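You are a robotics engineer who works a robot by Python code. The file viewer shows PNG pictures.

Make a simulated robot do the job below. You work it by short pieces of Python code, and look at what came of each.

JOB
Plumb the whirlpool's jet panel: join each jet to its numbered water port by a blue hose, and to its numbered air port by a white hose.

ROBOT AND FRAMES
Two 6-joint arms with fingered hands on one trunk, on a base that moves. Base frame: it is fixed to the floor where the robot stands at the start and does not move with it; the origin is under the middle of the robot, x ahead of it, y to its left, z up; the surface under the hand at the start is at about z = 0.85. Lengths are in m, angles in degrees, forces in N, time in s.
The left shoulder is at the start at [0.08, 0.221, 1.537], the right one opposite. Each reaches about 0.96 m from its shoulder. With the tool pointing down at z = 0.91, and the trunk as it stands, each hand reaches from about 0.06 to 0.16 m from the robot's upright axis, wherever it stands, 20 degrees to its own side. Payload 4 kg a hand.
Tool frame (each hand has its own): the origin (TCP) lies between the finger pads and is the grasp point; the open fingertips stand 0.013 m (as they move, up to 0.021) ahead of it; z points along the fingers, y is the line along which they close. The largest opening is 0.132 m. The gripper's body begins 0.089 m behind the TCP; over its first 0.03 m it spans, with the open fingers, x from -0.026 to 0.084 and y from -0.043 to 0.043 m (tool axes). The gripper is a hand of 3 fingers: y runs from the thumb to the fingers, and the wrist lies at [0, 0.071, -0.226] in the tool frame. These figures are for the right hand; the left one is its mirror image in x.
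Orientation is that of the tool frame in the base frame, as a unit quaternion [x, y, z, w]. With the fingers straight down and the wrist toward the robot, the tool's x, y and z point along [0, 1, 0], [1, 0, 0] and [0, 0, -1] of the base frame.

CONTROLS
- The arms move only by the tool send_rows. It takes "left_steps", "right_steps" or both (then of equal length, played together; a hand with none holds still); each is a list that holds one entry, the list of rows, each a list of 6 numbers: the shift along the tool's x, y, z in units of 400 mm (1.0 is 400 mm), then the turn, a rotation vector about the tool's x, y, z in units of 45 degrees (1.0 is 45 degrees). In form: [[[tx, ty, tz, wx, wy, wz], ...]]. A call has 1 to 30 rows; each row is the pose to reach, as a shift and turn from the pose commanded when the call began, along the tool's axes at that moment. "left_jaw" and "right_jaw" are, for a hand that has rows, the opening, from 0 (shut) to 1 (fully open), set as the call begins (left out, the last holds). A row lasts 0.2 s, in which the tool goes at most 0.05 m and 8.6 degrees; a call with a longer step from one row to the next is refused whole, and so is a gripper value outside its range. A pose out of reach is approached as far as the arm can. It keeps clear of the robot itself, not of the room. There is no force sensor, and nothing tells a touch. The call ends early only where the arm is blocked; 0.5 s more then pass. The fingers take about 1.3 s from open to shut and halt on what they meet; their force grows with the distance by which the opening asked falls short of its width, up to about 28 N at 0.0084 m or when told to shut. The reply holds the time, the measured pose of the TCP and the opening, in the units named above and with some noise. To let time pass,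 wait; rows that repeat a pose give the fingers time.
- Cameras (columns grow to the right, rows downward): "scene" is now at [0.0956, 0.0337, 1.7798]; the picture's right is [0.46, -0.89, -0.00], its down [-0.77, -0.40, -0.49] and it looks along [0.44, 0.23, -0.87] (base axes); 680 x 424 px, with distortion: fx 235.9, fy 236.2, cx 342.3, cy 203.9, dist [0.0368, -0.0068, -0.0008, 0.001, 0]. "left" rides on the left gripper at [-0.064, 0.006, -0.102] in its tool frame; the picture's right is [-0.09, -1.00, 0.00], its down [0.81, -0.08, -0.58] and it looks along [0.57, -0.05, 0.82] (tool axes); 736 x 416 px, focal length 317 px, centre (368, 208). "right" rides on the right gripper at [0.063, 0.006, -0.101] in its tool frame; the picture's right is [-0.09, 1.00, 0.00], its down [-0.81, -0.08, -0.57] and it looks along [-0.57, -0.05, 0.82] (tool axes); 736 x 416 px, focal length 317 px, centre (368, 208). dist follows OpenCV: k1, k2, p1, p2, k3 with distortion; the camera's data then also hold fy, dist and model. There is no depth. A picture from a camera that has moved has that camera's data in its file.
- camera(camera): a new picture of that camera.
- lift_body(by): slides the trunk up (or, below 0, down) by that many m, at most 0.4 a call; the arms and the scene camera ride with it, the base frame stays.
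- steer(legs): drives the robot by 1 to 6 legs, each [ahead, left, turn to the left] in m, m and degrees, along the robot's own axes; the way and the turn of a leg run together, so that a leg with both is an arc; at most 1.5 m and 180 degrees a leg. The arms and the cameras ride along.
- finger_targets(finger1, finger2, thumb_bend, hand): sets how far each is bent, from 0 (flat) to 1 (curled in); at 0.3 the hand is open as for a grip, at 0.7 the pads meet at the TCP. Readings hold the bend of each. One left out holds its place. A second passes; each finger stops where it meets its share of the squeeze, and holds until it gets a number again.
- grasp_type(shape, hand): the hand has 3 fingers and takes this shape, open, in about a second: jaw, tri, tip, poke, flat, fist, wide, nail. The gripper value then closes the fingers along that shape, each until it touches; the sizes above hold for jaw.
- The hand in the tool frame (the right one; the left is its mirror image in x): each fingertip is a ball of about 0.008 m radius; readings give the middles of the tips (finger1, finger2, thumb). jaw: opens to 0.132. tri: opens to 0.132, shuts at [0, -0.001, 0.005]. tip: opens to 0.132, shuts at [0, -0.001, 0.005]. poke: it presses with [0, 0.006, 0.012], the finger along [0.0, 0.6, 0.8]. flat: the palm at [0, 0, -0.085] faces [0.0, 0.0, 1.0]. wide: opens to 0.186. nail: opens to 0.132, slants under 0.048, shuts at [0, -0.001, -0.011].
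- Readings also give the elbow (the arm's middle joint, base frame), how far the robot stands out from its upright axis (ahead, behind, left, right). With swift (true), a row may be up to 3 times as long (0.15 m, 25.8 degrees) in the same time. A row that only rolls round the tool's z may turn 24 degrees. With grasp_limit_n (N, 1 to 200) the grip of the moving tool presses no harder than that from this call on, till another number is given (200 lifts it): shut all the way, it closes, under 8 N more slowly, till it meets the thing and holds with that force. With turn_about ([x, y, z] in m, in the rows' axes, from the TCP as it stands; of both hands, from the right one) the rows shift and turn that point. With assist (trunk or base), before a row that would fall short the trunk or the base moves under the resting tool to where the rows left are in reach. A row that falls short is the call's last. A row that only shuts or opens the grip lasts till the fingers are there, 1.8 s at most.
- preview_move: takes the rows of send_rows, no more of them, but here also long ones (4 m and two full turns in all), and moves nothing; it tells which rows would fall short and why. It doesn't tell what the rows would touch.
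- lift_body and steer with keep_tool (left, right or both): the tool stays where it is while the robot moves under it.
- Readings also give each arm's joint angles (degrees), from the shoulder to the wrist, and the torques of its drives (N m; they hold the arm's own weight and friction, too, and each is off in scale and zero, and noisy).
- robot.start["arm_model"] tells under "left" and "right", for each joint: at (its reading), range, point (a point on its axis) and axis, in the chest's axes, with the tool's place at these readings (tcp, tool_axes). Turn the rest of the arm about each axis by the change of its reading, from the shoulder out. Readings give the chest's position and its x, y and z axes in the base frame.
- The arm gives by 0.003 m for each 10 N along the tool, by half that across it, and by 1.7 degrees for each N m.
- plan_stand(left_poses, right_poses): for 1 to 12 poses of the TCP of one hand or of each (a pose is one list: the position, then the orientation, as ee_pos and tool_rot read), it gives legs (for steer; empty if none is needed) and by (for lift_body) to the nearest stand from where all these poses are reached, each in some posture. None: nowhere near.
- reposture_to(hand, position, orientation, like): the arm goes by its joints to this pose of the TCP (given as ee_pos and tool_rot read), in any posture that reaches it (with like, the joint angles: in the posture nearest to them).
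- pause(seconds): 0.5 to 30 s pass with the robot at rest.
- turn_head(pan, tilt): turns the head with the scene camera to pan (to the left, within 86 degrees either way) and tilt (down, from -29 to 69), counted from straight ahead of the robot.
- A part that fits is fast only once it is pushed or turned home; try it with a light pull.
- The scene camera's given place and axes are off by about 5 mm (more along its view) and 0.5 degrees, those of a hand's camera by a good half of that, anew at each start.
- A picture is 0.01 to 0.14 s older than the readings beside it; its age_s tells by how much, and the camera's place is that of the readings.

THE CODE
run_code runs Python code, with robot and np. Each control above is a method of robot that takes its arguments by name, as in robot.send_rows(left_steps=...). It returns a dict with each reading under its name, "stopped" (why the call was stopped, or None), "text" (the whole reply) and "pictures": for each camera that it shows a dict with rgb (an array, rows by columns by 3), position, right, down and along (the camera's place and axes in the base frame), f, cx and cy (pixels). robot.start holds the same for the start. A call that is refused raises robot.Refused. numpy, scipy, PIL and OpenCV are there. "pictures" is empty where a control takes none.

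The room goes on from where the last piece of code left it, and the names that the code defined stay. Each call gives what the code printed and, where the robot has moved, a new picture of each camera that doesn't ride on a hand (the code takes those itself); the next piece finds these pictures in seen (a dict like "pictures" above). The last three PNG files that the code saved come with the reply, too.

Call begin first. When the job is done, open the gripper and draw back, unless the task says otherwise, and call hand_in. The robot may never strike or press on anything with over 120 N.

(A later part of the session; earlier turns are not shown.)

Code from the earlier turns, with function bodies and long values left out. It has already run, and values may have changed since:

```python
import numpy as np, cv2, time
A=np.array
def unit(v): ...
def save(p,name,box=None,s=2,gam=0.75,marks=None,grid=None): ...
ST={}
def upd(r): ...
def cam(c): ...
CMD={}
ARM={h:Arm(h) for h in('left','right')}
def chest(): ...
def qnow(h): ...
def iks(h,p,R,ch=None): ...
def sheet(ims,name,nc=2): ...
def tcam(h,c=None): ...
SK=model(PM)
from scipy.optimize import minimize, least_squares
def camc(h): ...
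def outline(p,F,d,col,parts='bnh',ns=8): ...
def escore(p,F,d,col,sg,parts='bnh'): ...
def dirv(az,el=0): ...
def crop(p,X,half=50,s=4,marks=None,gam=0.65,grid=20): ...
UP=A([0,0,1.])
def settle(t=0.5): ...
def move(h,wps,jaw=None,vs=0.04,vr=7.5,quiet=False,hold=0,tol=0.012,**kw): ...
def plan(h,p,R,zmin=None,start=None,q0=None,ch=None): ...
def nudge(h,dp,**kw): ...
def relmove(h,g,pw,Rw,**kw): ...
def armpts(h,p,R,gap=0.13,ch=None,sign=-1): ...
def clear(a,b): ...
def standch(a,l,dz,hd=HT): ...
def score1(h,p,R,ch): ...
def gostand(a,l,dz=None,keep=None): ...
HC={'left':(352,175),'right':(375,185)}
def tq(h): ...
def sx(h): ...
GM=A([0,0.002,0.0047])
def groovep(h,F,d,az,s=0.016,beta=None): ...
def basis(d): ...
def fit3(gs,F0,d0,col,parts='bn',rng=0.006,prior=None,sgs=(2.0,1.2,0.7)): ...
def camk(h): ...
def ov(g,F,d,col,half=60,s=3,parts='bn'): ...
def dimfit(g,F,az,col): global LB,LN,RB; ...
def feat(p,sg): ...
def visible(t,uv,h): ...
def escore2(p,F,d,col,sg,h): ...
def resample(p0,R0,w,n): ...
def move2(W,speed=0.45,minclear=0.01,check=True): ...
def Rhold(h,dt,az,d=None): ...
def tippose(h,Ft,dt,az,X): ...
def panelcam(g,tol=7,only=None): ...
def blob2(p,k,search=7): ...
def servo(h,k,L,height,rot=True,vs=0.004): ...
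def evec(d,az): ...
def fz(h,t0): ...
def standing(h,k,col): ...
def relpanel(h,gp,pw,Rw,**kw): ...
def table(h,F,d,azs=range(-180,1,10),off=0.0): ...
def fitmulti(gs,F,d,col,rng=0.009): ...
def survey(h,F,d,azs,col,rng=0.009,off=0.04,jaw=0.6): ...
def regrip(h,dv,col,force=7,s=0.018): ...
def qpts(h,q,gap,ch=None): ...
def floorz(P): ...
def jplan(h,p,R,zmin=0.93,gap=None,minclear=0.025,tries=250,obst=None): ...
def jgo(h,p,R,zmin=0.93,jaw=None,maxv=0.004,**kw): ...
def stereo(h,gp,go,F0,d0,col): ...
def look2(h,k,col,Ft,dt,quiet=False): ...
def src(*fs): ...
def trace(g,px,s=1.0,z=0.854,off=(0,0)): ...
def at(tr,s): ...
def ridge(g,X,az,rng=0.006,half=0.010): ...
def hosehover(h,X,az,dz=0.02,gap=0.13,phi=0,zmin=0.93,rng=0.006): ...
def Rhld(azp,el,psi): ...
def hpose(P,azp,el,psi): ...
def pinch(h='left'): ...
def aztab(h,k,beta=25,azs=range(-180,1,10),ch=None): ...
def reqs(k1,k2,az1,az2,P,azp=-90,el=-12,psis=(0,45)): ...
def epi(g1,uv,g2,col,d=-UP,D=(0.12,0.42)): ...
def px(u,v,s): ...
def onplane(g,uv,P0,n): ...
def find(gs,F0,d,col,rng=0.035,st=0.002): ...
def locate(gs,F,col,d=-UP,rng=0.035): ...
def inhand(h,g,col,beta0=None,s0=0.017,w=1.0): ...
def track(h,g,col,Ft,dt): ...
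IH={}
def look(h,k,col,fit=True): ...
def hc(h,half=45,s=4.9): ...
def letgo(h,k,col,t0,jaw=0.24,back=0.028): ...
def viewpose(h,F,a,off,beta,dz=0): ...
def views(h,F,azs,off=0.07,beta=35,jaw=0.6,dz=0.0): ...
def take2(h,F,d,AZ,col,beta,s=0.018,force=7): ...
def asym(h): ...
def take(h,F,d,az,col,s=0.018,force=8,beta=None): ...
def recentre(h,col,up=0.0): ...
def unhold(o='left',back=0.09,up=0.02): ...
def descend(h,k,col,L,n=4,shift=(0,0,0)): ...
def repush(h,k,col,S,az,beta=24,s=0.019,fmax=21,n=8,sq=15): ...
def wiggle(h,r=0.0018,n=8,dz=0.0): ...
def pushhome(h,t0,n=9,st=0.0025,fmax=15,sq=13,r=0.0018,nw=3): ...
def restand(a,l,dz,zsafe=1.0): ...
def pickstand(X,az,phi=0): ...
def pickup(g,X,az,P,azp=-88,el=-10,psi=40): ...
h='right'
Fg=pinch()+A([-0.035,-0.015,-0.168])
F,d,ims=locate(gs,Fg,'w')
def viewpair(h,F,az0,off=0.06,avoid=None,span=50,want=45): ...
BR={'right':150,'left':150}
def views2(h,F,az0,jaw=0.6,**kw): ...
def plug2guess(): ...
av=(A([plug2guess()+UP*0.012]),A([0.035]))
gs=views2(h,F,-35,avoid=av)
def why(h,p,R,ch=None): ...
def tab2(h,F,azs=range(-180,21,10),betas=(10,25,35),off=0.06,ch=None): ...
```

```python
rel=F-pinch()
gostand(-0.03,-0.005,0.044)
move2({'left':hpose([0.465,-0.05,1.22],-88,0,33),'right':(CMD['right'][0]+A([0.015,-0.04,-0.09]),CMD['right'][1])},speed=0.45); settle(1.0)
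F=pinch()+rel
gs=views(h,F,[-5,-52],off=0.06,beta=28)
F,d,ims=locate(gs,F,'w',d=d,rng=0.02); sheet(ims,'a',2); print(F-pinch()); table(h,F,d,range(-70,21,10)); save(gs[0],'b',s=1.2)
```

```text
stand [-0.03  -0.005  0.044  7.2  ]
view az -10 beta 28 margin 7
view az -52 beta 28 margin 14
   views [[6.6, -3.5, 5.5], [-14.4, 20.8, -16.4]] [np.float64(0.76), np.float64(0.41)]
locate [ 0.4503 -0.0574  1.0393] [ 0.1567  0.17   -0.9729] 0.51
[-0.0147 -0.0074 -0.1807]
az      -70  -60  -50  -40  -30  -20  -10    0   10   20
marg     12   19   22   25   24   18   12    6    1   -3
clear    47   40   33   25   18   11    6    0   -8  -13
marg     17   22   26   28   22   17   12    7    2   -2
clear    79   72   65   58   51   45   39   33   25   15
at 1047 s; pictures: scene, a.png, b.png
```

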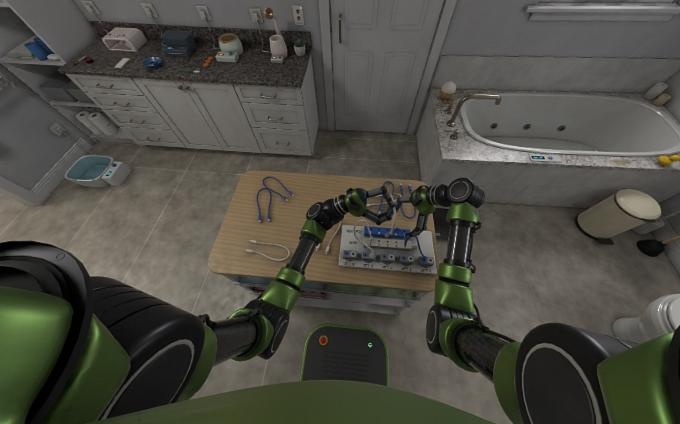

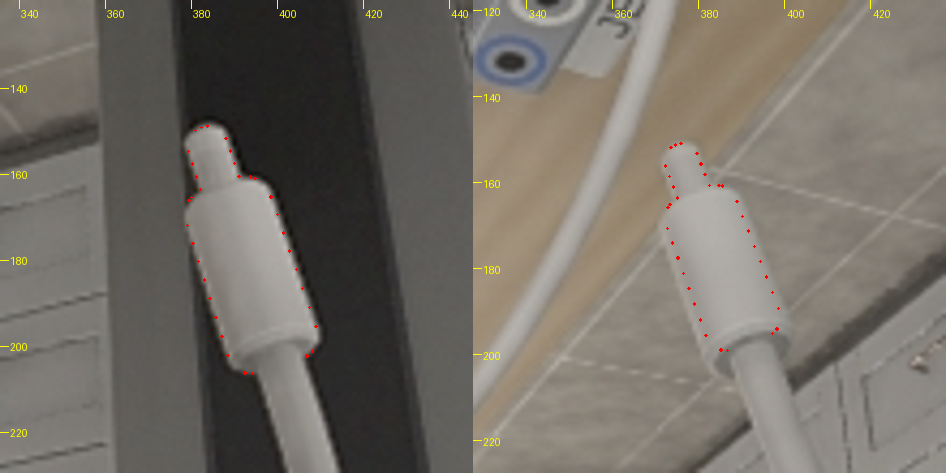

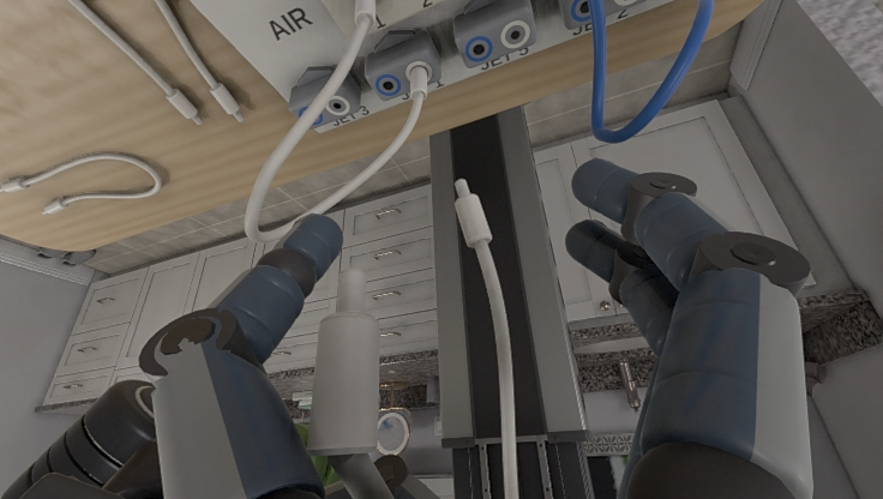

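```python
def locate(gs,F,col,d=-UP,rng=0.035):
    F,sc=find(gs,A(F),d,col,rng); best=None
    a,b=basis(d)
    for dd in(d,unit(d+.2*a),unit(d-.2*a),unit(d+.2*b),unit(d-.2*b)):
        r=fit3(gs,F-unit(d)*0.007+dd*0.007,dd,col,rng=0,sgs=(2.0,1.2,.7))
        if best is None or r[2]>best[2]: best=r
    F,d,sc=best; print('locate',F,d,[round(escore(g,F,d,col,.7,'bn'),2) for g in gs])
    return F,d,[ov(g,F,d,col,55,4.3) for g in gs]
F,d,ims=locate(gs,F,'w',d=d,rng=0.012); sheet(ims,'a',2); table(h,F,d,range(-70,21,10))
```

```text
locate [ 0.455  -0.0606  1.044 ] [ 0.1292  0.1828 -0.9746] [np.float64(0.75), np.float64(0.39)]
az      -70  -60  -50  -40  -30  -20  -10    0   10   20
marg     11   18   24   27   22   16   10    5    0   -4
clear    48   43   38   31   24   18   12    6    2   -4
marg     15   22   27   26   21   15   10    6    1   -3
clear    83   76   70   64   57   51   45   41   35   20
at 1047 s; pictures: a.png
```

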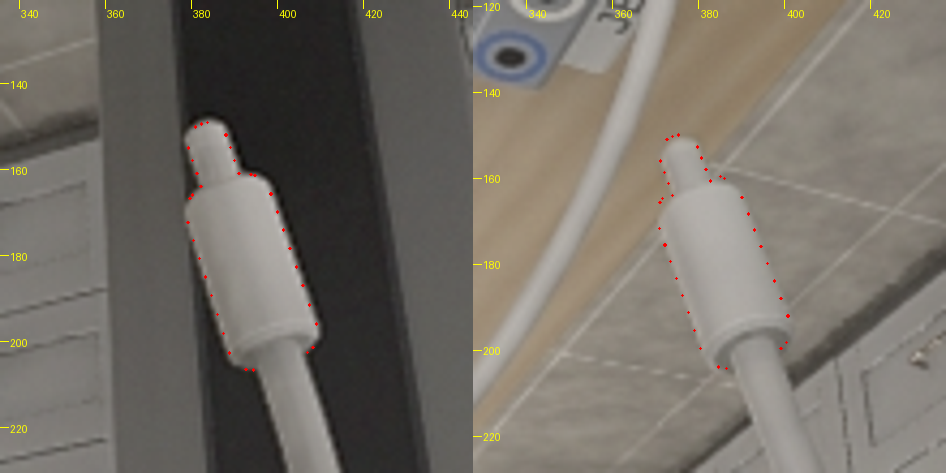

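```python
def take(h,F,d,az,col,s=0.018,force=8,beta=None):
    p,R=groovep(h,F,d,az,s=s,beta=beta); e=evec(d,az)
    move(h,(p+e*0.03,R),jaw=0.27,hold=1,quiet=True,grasp_limit_n=200)
    move(h,(p+e*0.012,R),vs=0.008,quiet=True); settle(); g=camk(h)
    Fi,di,sc=fit3([g],F,d,col,rng=0.003,sgs=(1.2,.7)); r=unit(Fi-g['position']); df=(Fi-F)@r
    F2=Fi-r*df+r*np.clip((df-0.0018)*0.4,-0.002,0.002)
    print('take: shift',((F2-F)*1000).round(1),'depth diff %.1f'%(df*1000),'sc %.2f'%sc)
    p,R=groovep(h,F2,d,az,s=s,beta=beta); move(h,(p,R),vs=0.006,quiet=True); settle(); ims=[crop(camc(h),(HC[h][0],175),55,4.3)]
    move(h,CMD[h],jaw=0,hold=8,grasp_limit_n=force,quiet=True); settle(); print(ST[h+'_fingertips'],'asym %.1f'%(asym(h)*1000))
    g=camc(h); Ft,dt,t,b=inhand(h,g,col,s0=s); uv=outline(t,Ft,dt,col,'bn')[0]
    print('inhand Ft',(Ft*1000).round(1),'dt',dt.round(2),'beta %.1f'%np.degrees(np.arctan2(abs(dt[0]),dt[2])),'s %.1f'%((Ft-[0,Ft[1],.0044])@dt*1000),'sc %.2f'%-b.fun)
    ims.append(crop(t,(HC[h][0],175),55,4.3,uv[visible(t,uv,h)]))
    return Ft,dt,ims
def take3(h,F,d,AZ,col,beta,s=0.018):
    ims=take2(h,F,d,AZ,col,beta,s=s)
    for i in range(2):
        if -0.0018<asym(h)<0.0035: break
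        ims+=recentre(h,col); print('asym %.1f'%(asym(h)*1000))
    return ims
ims=take3(h,F,d,-42,'w',29); sheet(ims,'a',2)
```

```text
take: shift [ 0.  -0.3  1.3] depth diff -0.3 sc 0.37
[[0.0122, 0.0094, 0.0057], [-0.0124, 0.0109, 0.0049], [-0.0005, -0.0096, 0.0036]] asym -1.5
inhand Ft [ 4.6  2.  29.1] dt [0.18 0.   0.98] beta 10.5 s 25.1 sc 0.40
at 1058 s; pictures: scene, a.png
```

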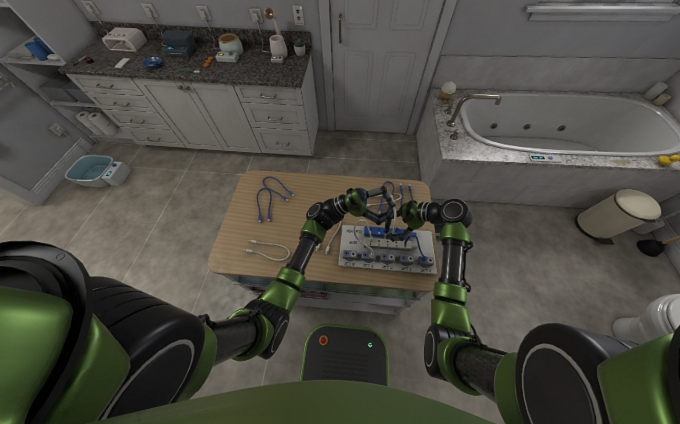

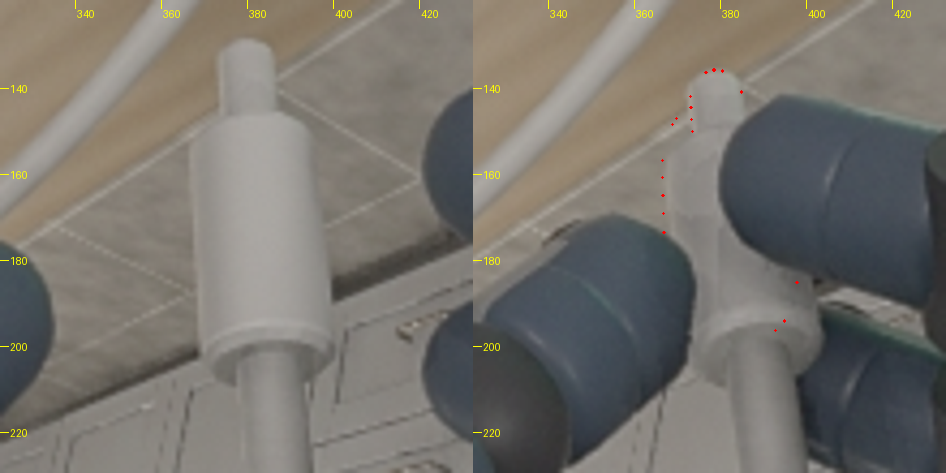

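```python
def inhand(h,g,col,beta0=None,s0=0.017,w=1.0):
    t=dict(g); t.update(tcam(h)); bs=[4,12,20,28] if beta0 is None else [beta0]
    def un(x):
        b=x[0]*.02; d=unit([sx(h)*np.sin(b),x[1]*.02,np.cos(b)]); M=A([x[4]/1000,x[2]/1000,0.0044]); return M+d*(s0+x[3]/1000),d
    def f(x,sg): return -escore2(t,*un(x),col,sg,h)+w*0.01*(x[4]/1.0)**2+0.0022*x[3]**2
    G=sorted([(f(x,1.5),x) for x in [A([np.radians(b)/.02,ty,y0,s,0.]) for b in bs for y0 in np.arange(-2,5.1,1) for s in np.arange(-4.5,3.1,1.5) for ty in(-5,0,4)]],key=lambda t:t[0])
    best=None
    for _,x in G[:6]:
        for sg in(1.2,.7):
            r=minimize(f,x,args=(sg,),method='Nelder-Mead',options=dict(initial_simplex=np.vstack([x,x+np.diag([2,2,.5,.6,.4])]),xatol=.05,fatol=2e-4)); x=r.x
        if best is None or r.fun<best.fun: best=r
    F,d=un(best.x); return F,d,t,best
def refit(h,col,s0=0.018):
    g=camc(h); Ft,dt,t,b=inhand(h,g,col,s0=s0); uv=outline(t,Ft,dt,col,'bn')[0]; IH[h]=(Ft,dt)
    print('inhand Ft',(Ft*1000).round(1),'beta %.1f'%np.degrees(np.arctan2(sx(h)*dt[0],dt[2])),'s %.1f'%((Ft-[0,Ft[1],.0044])@dt*1000),'sc %.2f'%-b.fun)
    return crop(t,(HC[h][0],175),55,4.0,uv[visible(t,uv,h)])
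def holderfor(k,pr,leg=0.215,psis=(33,20,10),els=(0,-10),azps=(-88,),pref=(0.04,0.06),h='right'):
    """holder pose that keeps the hose slack and clear of the inserting hand"""
    B=SK[k]+UP*0.026; Ot=armpts(h,*pr,0.03); best=None
    for dx in np.arange(-0.04,0.101,0.02):
      for dy in np.arange(0.0,0.121,0.02):
        dz=np.sqrt(leg**2-dx**2-dy**2)
        for ps in psis:
          for el in els:
            for azp in azps:
              pl=hpose(B+A([dx,dy,dz]),azp,el,ps); m=score1('left',*pl,chest())
              if m<4: continue
              cl=clear(Ot,armpts('left',*pl,0.0)); v=min(cl,0.035)*1000-100*np.hypot(dx-pref[0],dy-pref[1])-0.05*abs(ps-20)
              if best is None or v>best[0]: best=(v,pl,(dx,dy,dz,ps,el,azp,m,cl))
    print('holder',np.round(best[2],3)); return best[1]
ims=[refit(h,'w')]
k='J5w'; AZ=-45
pr=tippose(h,*IH[h],AZ,SK[k]+UP*0.022); pl=holderfor(k,pr)
move2({h:[(pr[0]+UP*0.09,pr[1]),pr],'left':[(pl[0]+UP*0.085,pl[1]),pl]},speed=0.3); settle(1.0)
L=look(h,k,'w'); ims.append(L['im']); sheet(ims,'a',2); save(L['gp'],'b',s=1.3)
```

```text
inhand Ft [ 6.1  2.2 21.9] beta 19.0 s 18.5 sc 0.40
holder [  0.04    0.08    0.196  20.      0.    -88.     23.221   0.048]
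J5w n=5 (target unseen) tip [-3.4  0.9 25.3] tilt [-5.   0.3] beta 15.5 Ft [ 4.9  3.5 21.8] sc 0.48
at 1065 s; pictures: scene, a.png, b.png
```

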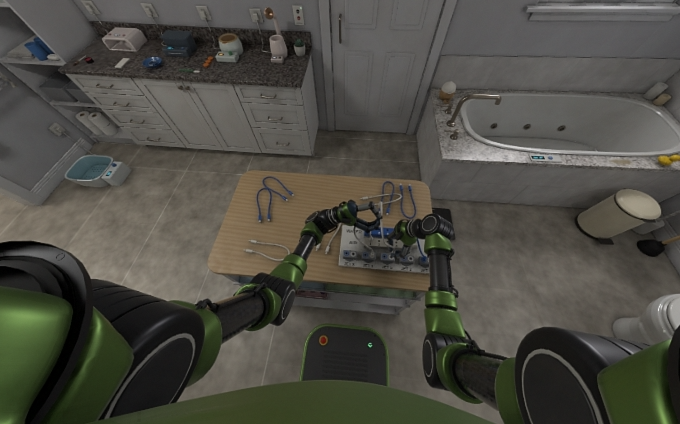

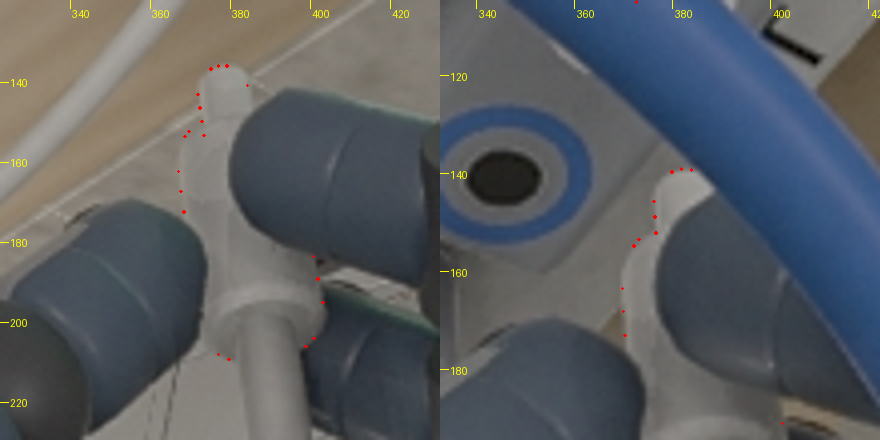

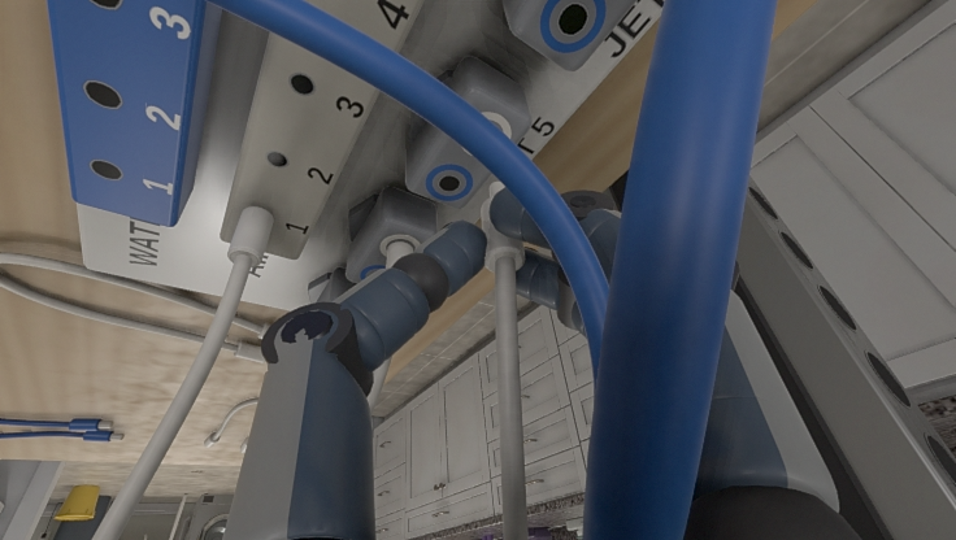

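```python
print(ST['right_fingertips'])
servo(h,k,L,0.009); L=look(h,k,'w'); ims=[L['im']]; print(ST['right_fingertips'])
servo(h,k,L,0.006); L=look(h,k,'w'); ims.append(L['im']); sheet(ims,'a',2); save(L['gp'],'b',s=1.3)
```

```text
[[0.0115, 0.0084, 0.0041], [-0.0118, 0.0095, 0.0053], [-0.0001, -0.0085, 0.0032]]
J5w n=5 tip [-0.6 -0.3  9.7] tilt [-2.6  0.8] beta 12.8 Ft [ 4.1  3.8 22. ] sc 0.58
[[0.0115, 0.0065, 0.0039], [-0.0118, 0.0095, 0.0053], [-0.0001, -0.0085, 0.0032]]
J5w n=5 tip [-0.6 -0.1  5.2] tilt [-0.3 -0.3] beta 13.0 Ft [ 4.1  4.  22. ] sc 0.71
at 1072 s; pictures: scene, a.png, b.png
```

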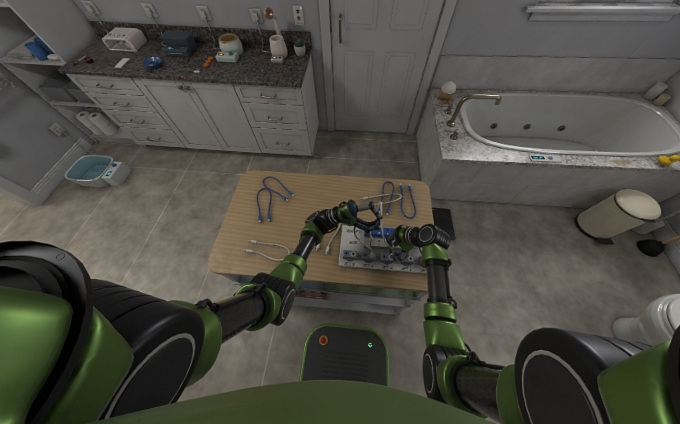

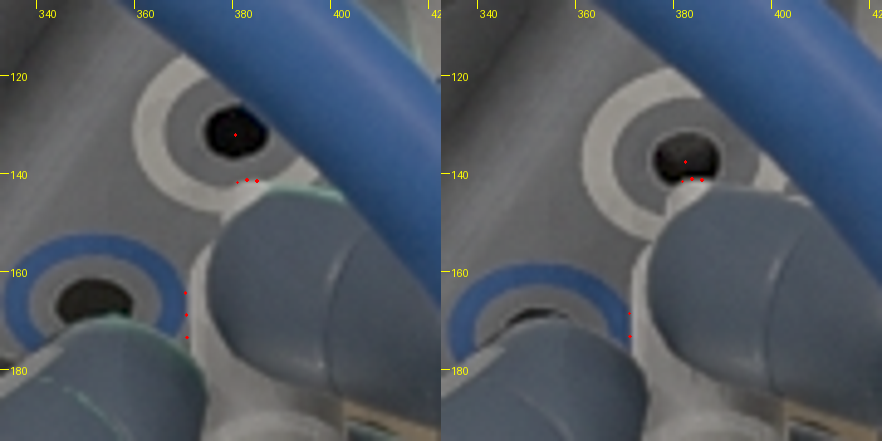

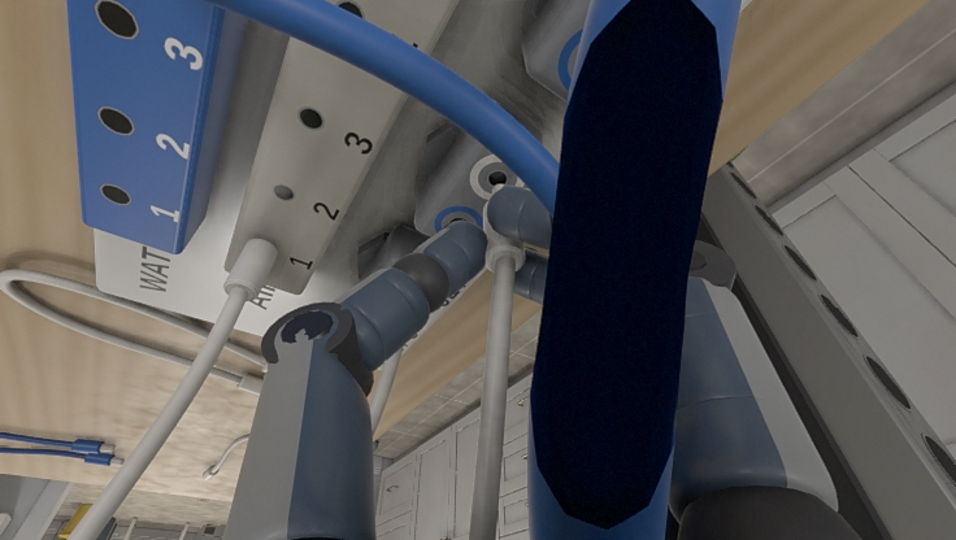

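```python
t0,ims=descend(h,k,'w',L,shift=dirv(AZ)*0.0008); sheet(ims,'a',3); print(ST['right_fingertips'])
```

```text
heights 1,-1,-3,-5: forces [0.9, 1.3, 5.1]
[[0.0115, 0.0065, 0.0039], [-0.0118, 0.0095, 0.0053], [-0.0001, -0.0085, 0.0032]]
at 1077 s; pictures: scene, a.png
```

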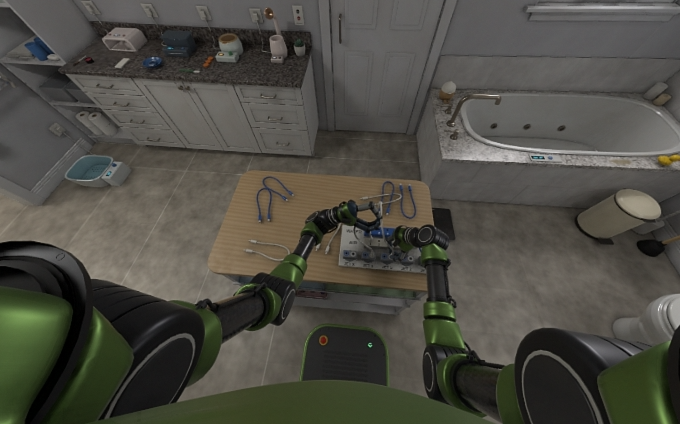

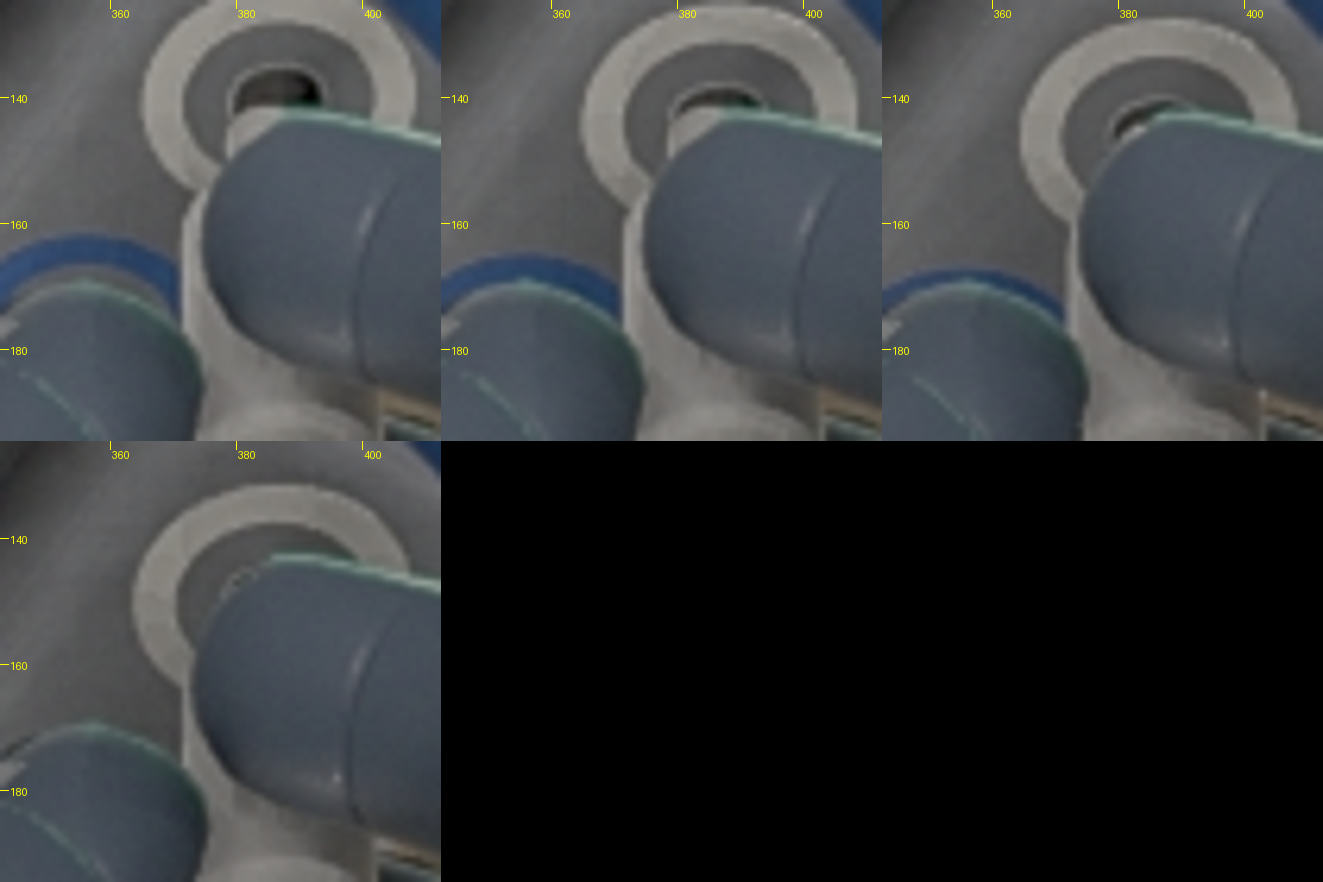

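```python
ims=[hc(h,45,4.9)]
wiggle(h,0.0015); print(fz(h,t0),ST['right_fingertips']); ims.append(hc(h,45,4.9))
nudge(h,[0,0,-0.002],vs=0.002,quiet=True); settle(); print(fz(h,t0),ST['right_fingertips']); ims.append(hc(h,45,4.9))
sheet(ims,'a',3)
```

```text
4.302705373629332 [[0.0115, 0.0065, 0.0039], [-0.0118, 0.0095, 0.0053], [-0.0001, -0.0085, 0.0032]]
5.633134308113164 [[0.0115, 0.0065, 0.0039], [-0.0118, 0.0095, 0.0053], [-0.0001, -0.0085, 0.0032]]
at 1081 s; pictures: scene, a.png
```

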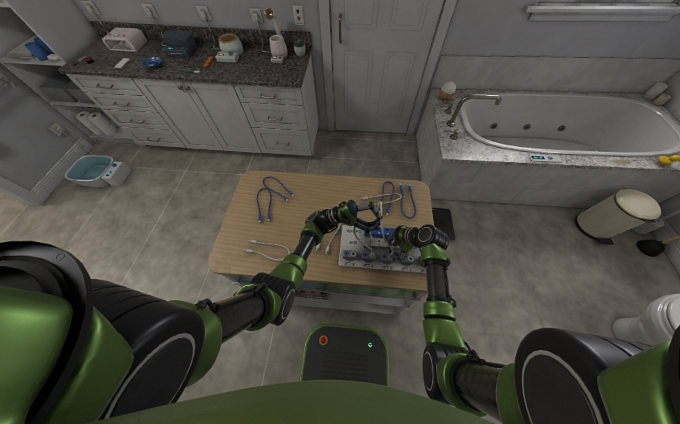

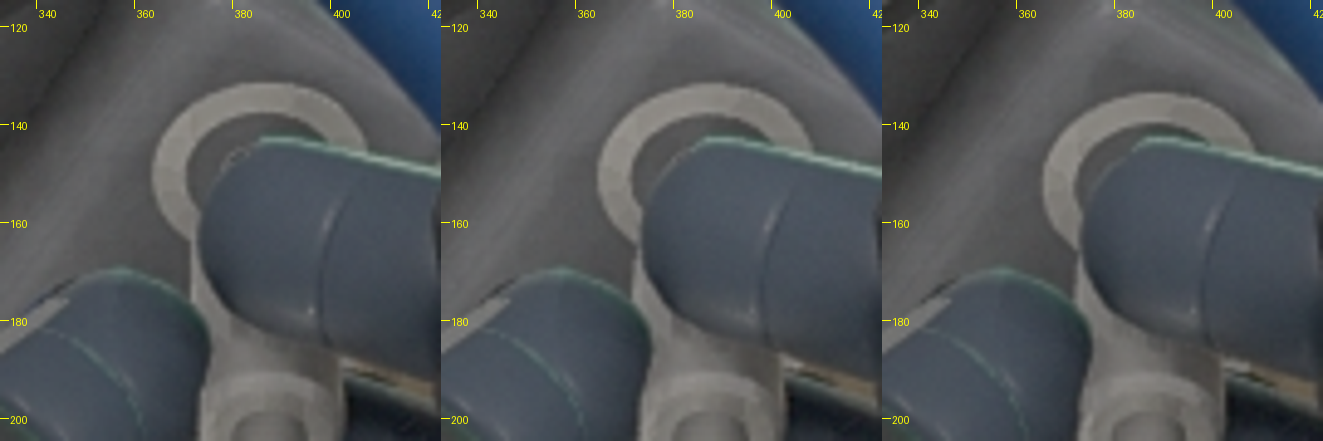

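```python
move(h,CMD[h],jaw=0.24,hold=6,quiet=True,grasp_limit_n=200); settle(); S=standing(h,k,'w'); sheet([hc(h,55,4.3),S['im']],'a',2)
```

```text
standing J5w n=8 gap -2.8 mm tilt [ 3.  -1.3] off [0.2 0.1] sc 0.37
at 1084 s; pictures: scene, a.png
```

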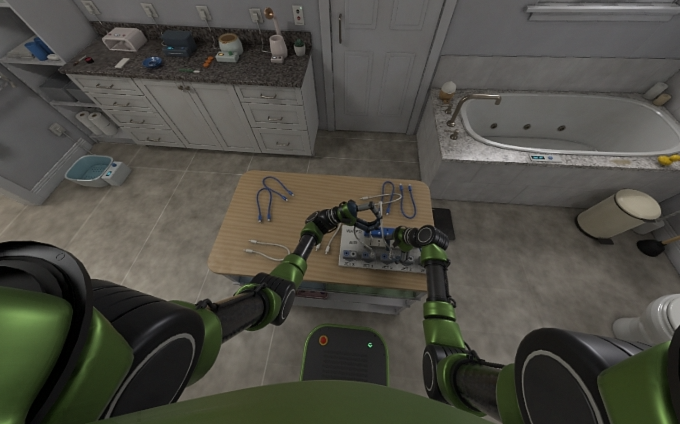

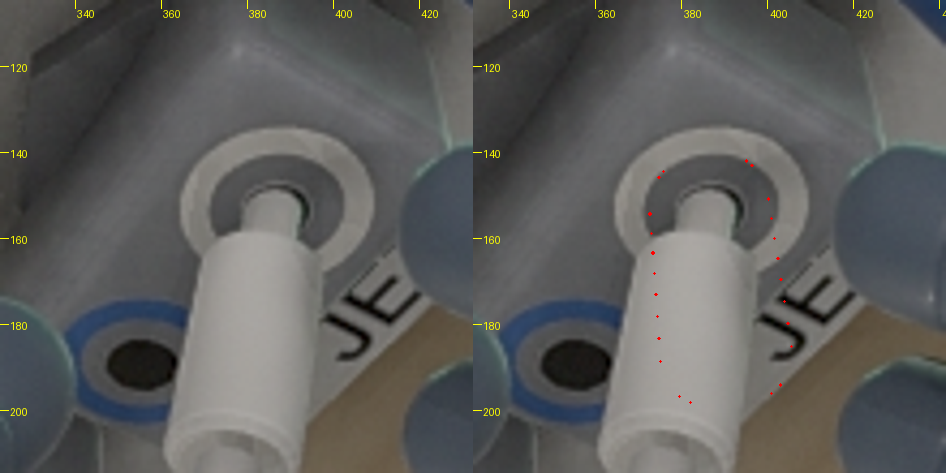

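```python
def leaning(h,k,col,gaps=np.arange(4,12.1,1.5)):
    g=camc(h); gp,o,e=panelcam(g)
    def un(x):
        d=unit([x[1]*.02,x[2]*.02,-1]); return SK[k]+A([x[3],x[4],0])/1000-d*x[0]/1000,d
    def f(x,sg):
        F,d=un(x); return -escore(gp,F,d,col,sg,'b')+0.03*(x[3]**2+x[4]**2)+0.00008*(x[1]**2+x[2]**2)
    G=sorted([(f(x,1.5),x) for x in [A([gp_,a,b,0,0.]) for gp_ in gaps for a in range(-15,16,3) for b in range(-15,16,3)]],key=lambda t:t[0]); best=None
    for _,x in G[:4]:
        for sg in(1.2,.7):
            r=minimize(f,x,args=(sg,),method='Nelder-Mead',options=dict(initial_simplex=np.vstack([x,x+np.diag([.6,2,2,.3,.3])]),xatol=.05,fatol=2e-4)); x=r.x
        if best is None or r.fun<best.fun: best=r
    x=best.x; F,d=un(x); print('leaning',k,'n=%d'%len(o),'gap %.1f mm'%x[0],'tilt',np.degrees(d[:2]).round(1),'off',x[3:].round(1),'sc %.2f'%-best.fun)
    return dict(gp=gp,F=F,d=d,gap=x[0],im=ov(gp,F,d,col,55,4.3,'b'))
S=leaning(h,k,'w'); sheet([S['im']],'a',1)
```

```text
leaning J5w n=8 gap 9.3 mm tilt [-6.  -7.5] off [0.2 0.2] sc 0.54
at 1084 s; pictures: a.png
```

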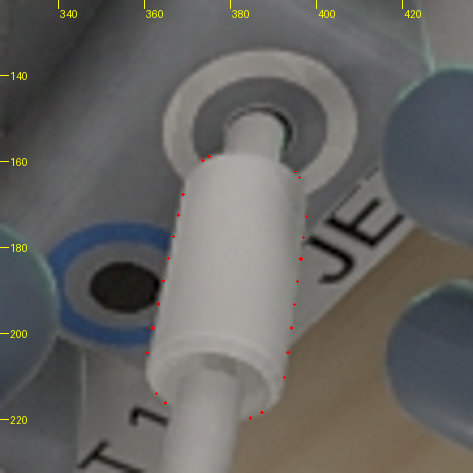

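```python
def regrab(h,k,S,az,beta=22,s=0.019,ex=0.0005):
    F=SK[k]+UP*S['gap']/1000; pw,Rw=groovep(h,F,-UP,az,s=s,beta=beta); e=dirv(az)
    lean=(-S['d']*(s+S['gap']/1000))@e
    relmove(h,S['gp'],pw+e*(lean*0.7-ex),Rw,vs=0.005,vr=3,quiet=True); settle()
    move(h,CMD[h],jaw=0,hold=8,grasp_limit_n=7,quiet=True); settle()
    if abs(lean)>0.0008: nudge(h,-e*lean*0.7,vs=0.002,quiet=True); settle()
    print('regrab asym %.1f'%(asym(h)*1000),ST[h+'_fingertips']); return tq(h)
t0=regrab(h,k,S,AZ); ims=[hc(h)]
for i in range(2):
    nudge(h,[0,0,-0.002],vs=0.002,quiet=True); settle(); print(round(fz(h,t0),1)); ims.append(hc(h))
sheet(ims,'a',3)
```

```text
regrab asym 0.0 [[0.012, 0.0022, 0.0061], [-0.0122, 0.0022, 0.0055], [0.0003, -0.0033, 0.0046]]
0.6
0.7
at 1096 s; pictures: scene, a.png
```

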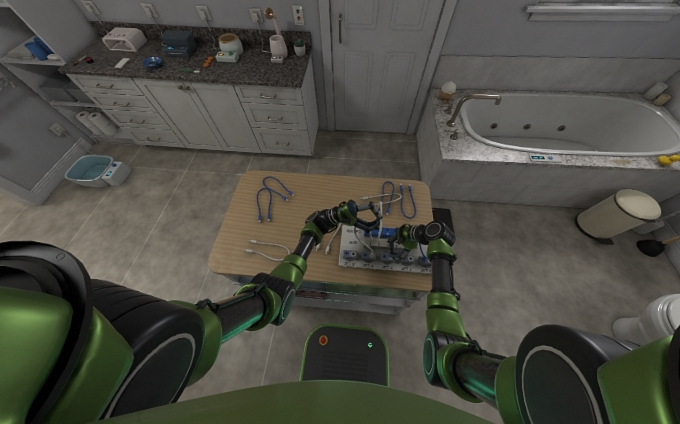

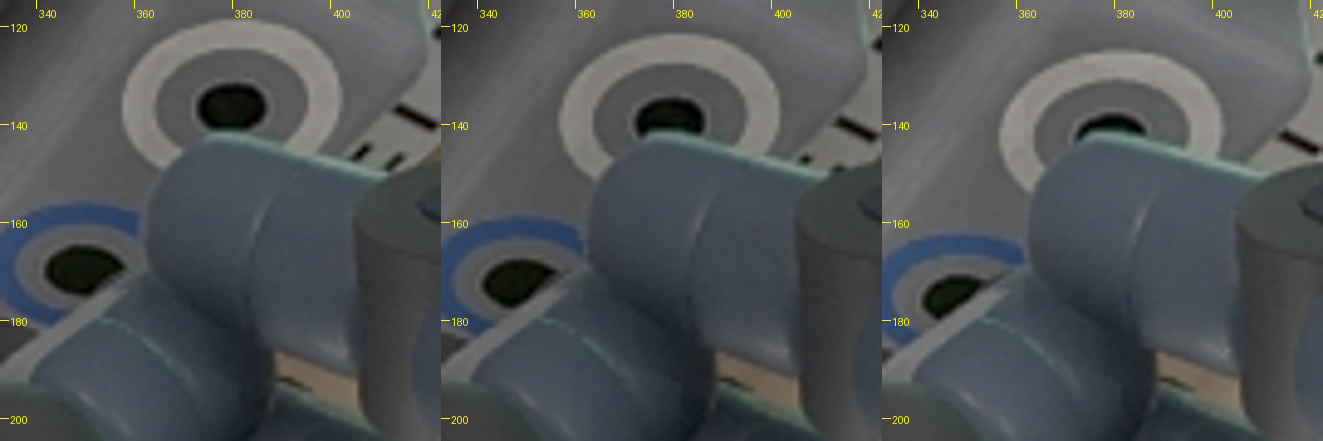

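```python
save(camc('right'),'a',s=1.7,grid=50); save(camc('left'),'b',s=1.2); save(cam('scene'),'s',box=(320,190,460,280),s=8,grid=20)
```

```text
at 1100 s; pictures: a.png, b.png, s.png
```

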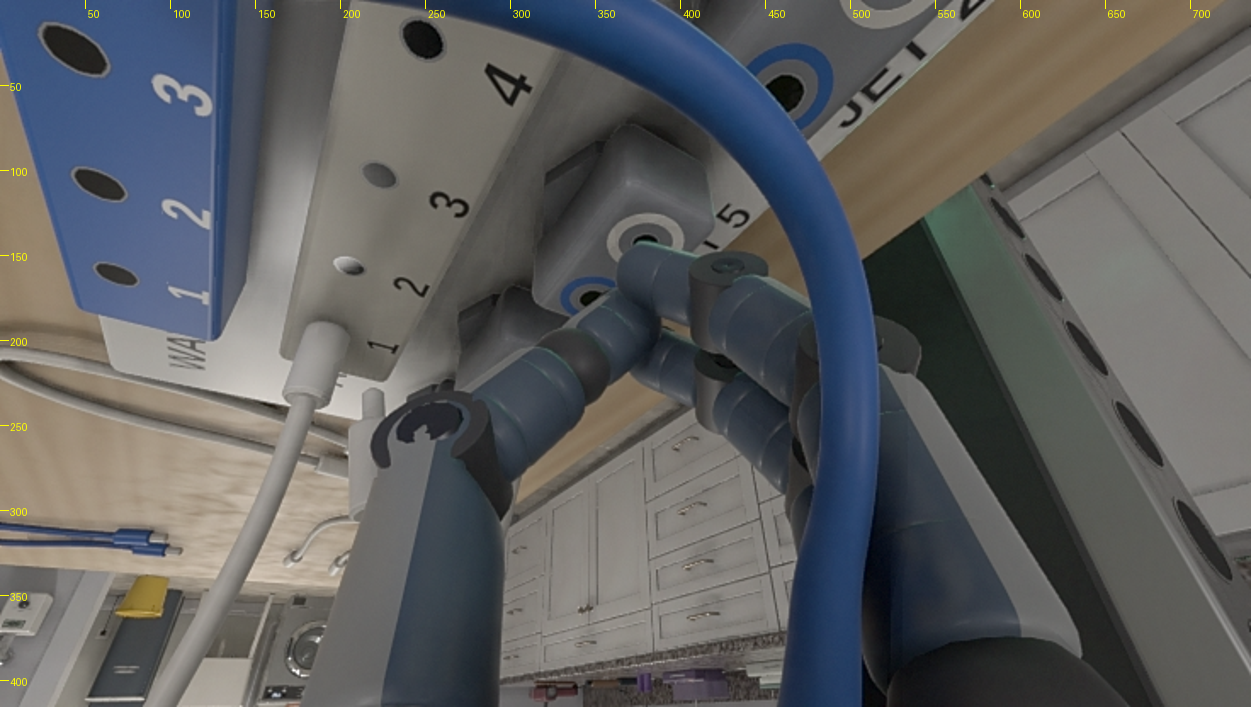

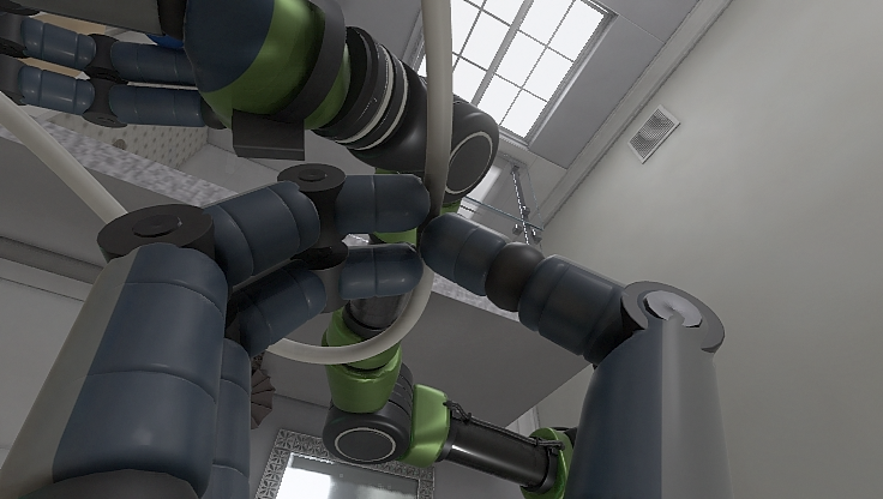

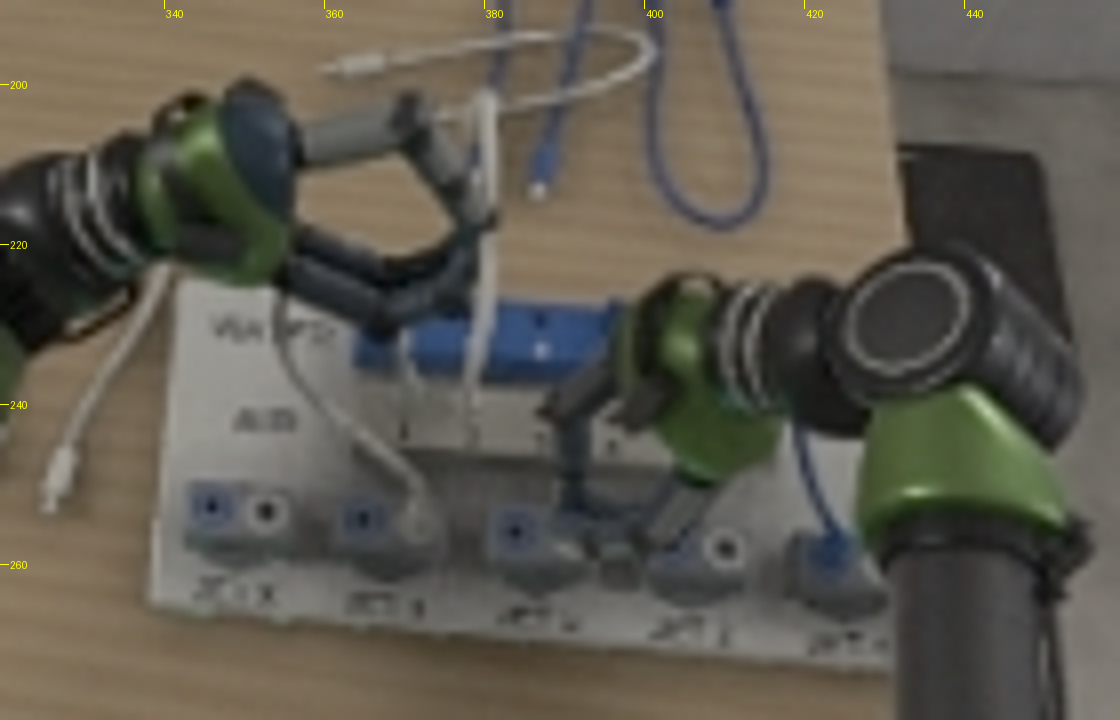

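```python
print([k_ for k_ in ST if k_.startswith('right')]); print({k_:ST[k_] for k_ in ST if 'bend' in k_ or 'finger' in k_})
R0=CMD[h][1]; p0=CMD[h][0]
move2({h:[(p0+UP*0.06,R0),(p0+A([0.03,-0.03,0.15]),R0)],'left':[(CMD['left'][0]+UP*0.05,CMD['left'][1]),hpose([0.465,-0.04,1.22],-88,0,33)]},speed=0.35); settle(1.0)
F=pinch()+A([-0.01,-0.01,-0.176])
gs=views(h,F,[-5,-52],off=0.06,beta=28)
F,d,ims=locate(gs,F,'w',d=unit([0.1,0.1,-1]),rng=0.025); sheet(ims,'a',2); print(F-pinch()); table(h,F,d,range(-70,21,10)); save(gs[1],'b',s=1.2)
```

```text
['right_ee_pos', 'right_tool_rot', 'right_finger_gap', 'right_shape', 'right_bend', 'right_fingertips', 'right_joint angles', 'right_joint torques', 'right_elbow', "right joints allow a turn about the tool's z of"]
{'left_finger_gap': 0.0003, 'left_bend': [0.75, 0.75, 0.59], 'left_fingertips': [[-0.0116, 0.0062, -0.0101], [0.0125, 0.0077, -0.0105], [0.0006, -0.0077, -0.012]], 'right_finger_gap': 0.0, 'right_bend': [0.72, 0.72, 0.7], 'right_fingertips': [[0.012, 0.0022, 0.0061], [-0.0122, 0.0022, 0.0055], [0.0003, -0.0033, 0.0046]]}
view az -5 beta 18 margin 7
view az -52 beta 28 margin 13
locate [ 0.4463 -0.0421  1.039 ] [ 0.1661  0.1703 -0.9713] [np.float64(0.67), np.float64(0.4)]
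[-0.0187 -0.0021 -0.181 ]
az      -70  -60  -50  -40  -30  -20  -10    0   10   20
marg     11   17   21   24   26   20   14    8    3   -2
clear    42   35   27   19   12    6    0   -8  -15  -19
marg     15   21   25   29   24   18   13    8    3    0
clear    74   67   59   52   45   38   32   26   19   10
at 1115 s; pictures: scene, a.png, b.png
```

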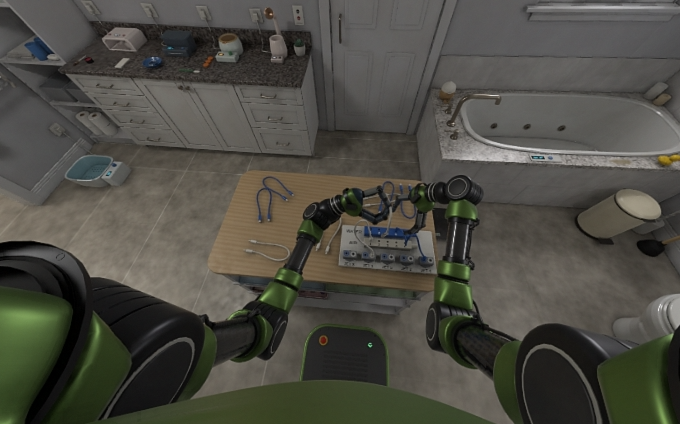

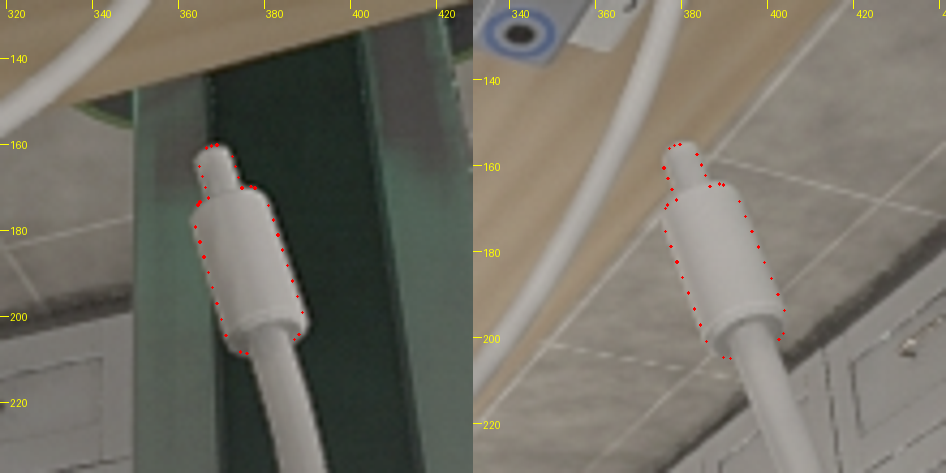

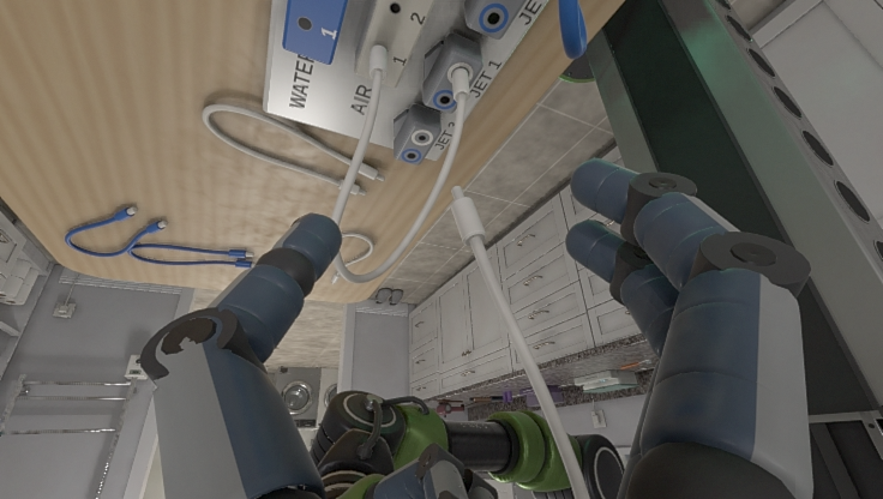

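```python
ims=take2(h,F,d,-48,'w',28); print(ST['right_bend'])
r=upd(robot.finger_targets(finger1=0.70,finger2=0.70,thumb_bend=0.76,hand='right')); settle()
print(r['stopped'],ST['right_bend'],ST['right_fingertips'],ST['right_finger_gap']); ims.append(refit(h,'w'))
settle(4.0); print(ST['right_fingertips']); ims.append(refit(h,'w'))
sheet([i.resize((440,440)) for i in ims],'a',4)
```

```text
take: shift [ 0.3 -1.  -1.2] depth diff 1.3 sc 0.40
[[0.0125, 0.0118, 0.006], [-0.0119, 0.0055, 0.0044], [0.0007, -0.0111, 0.0036]] asym 6.3
inhand Ft [10.7 -1.7 19.9] dt [ 0.55 -0.14  0.82] beta 33.8 s 18.6 sc 0.40
[0.67, 0.71, 0.69]
None [0.7, 0.7, 0.75] [[0.012, 0.0084, 0.0047], [-0.0123, 0.0078, 0.0047], [0.0004, -0.0029, 0.0012]] 0.0015
inhand Ft [ 4.3  6.9 21.8] beta 14.0 s 17.9 sc 0.37
[[0.012, 0.0084, 0.0047], [-0.0123, 0.0078, 0.0047], [0.0004, -0.0029, 0.0012]]
inhand Ft [ 4.2  6.7 21.8] beta 13.8 s 17.9 sc 0.36
at 1136 s; pictures: scene, a.png
```

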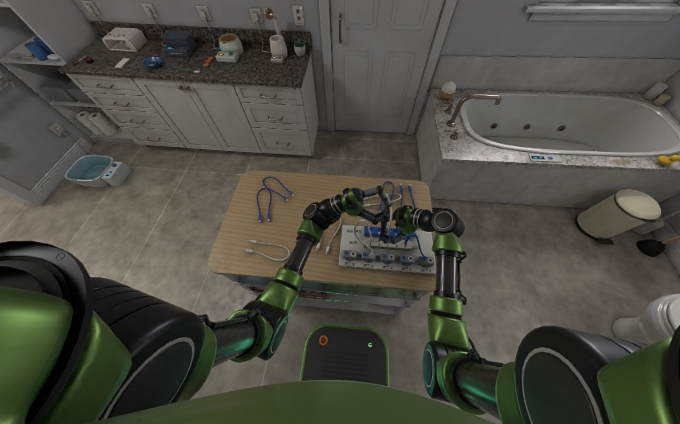

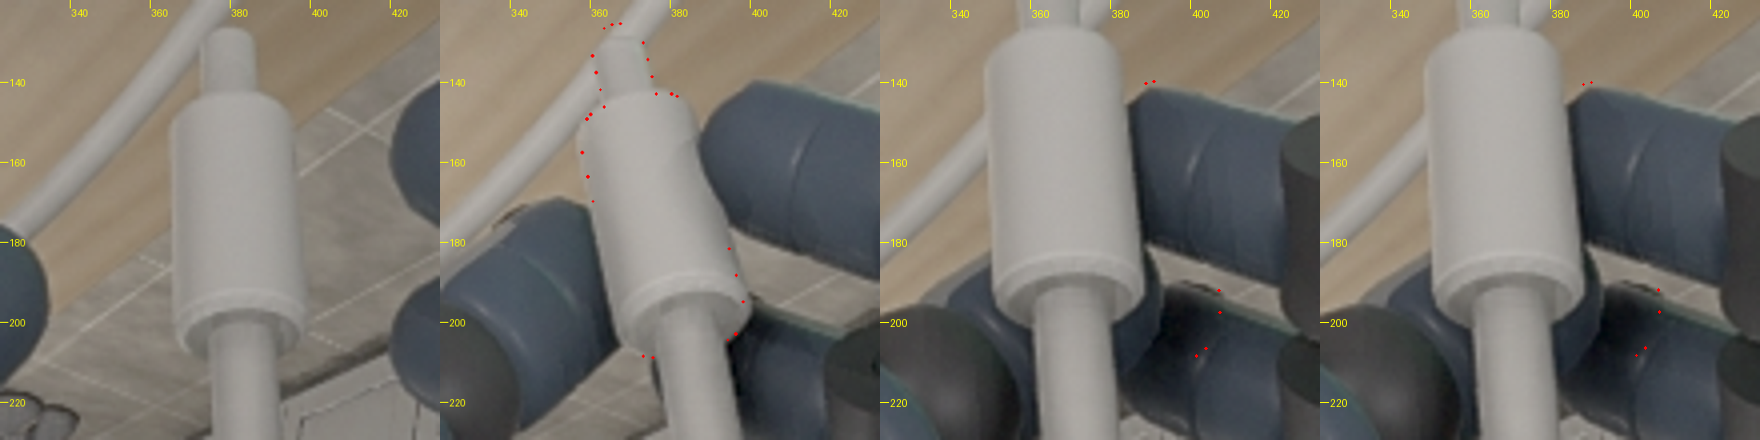

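```python
def hb(h): return crop(camc(h),(HC[h][0],170),55,4.0)
move(h,CMD[h],jaw=0.27,hold=6,quiet=True,grasp_limit_n=200); settle(1.5); ims=[hb(h)]
g=camk(h); Fi,di,sc=fit3([g],CMD[h][0]+CMD[h][1].apply(GM)+d*0.018,d,'w',rng=0.004); print('plug in tool',((CMD[h][1].inv().apply(Fi-di*0.018-CMD[h][0]))*1000).round(1),CMD[h][1].inv().apply(di),sc)
nudge(h,CMD[h][1].apply([0.0015,0,0]),vs=0.003,quiet=True,grasp_limit_n=7); settle()
upd(robot.finger_targets(finger1=0.70,finger2=0.70,hand='right')); settle(1.0); print(ST['right_bend'],ST['right_fingertips']); ims.append(hb(h))
sheet(ims,'a',2)
```

```text
plug in tool [5.4 1.5 4.4] [0.3924 0.0377 0.919 ] 0.37496896513870787
[0.7, 0.7, 0.6] [[0.0116, 0.0077, 0.0047], [-0.0118, 0.0087, 0.005], [0.0003, -0.027, 0.0041]]
at 1144 s; pictures: scene, a.png
```

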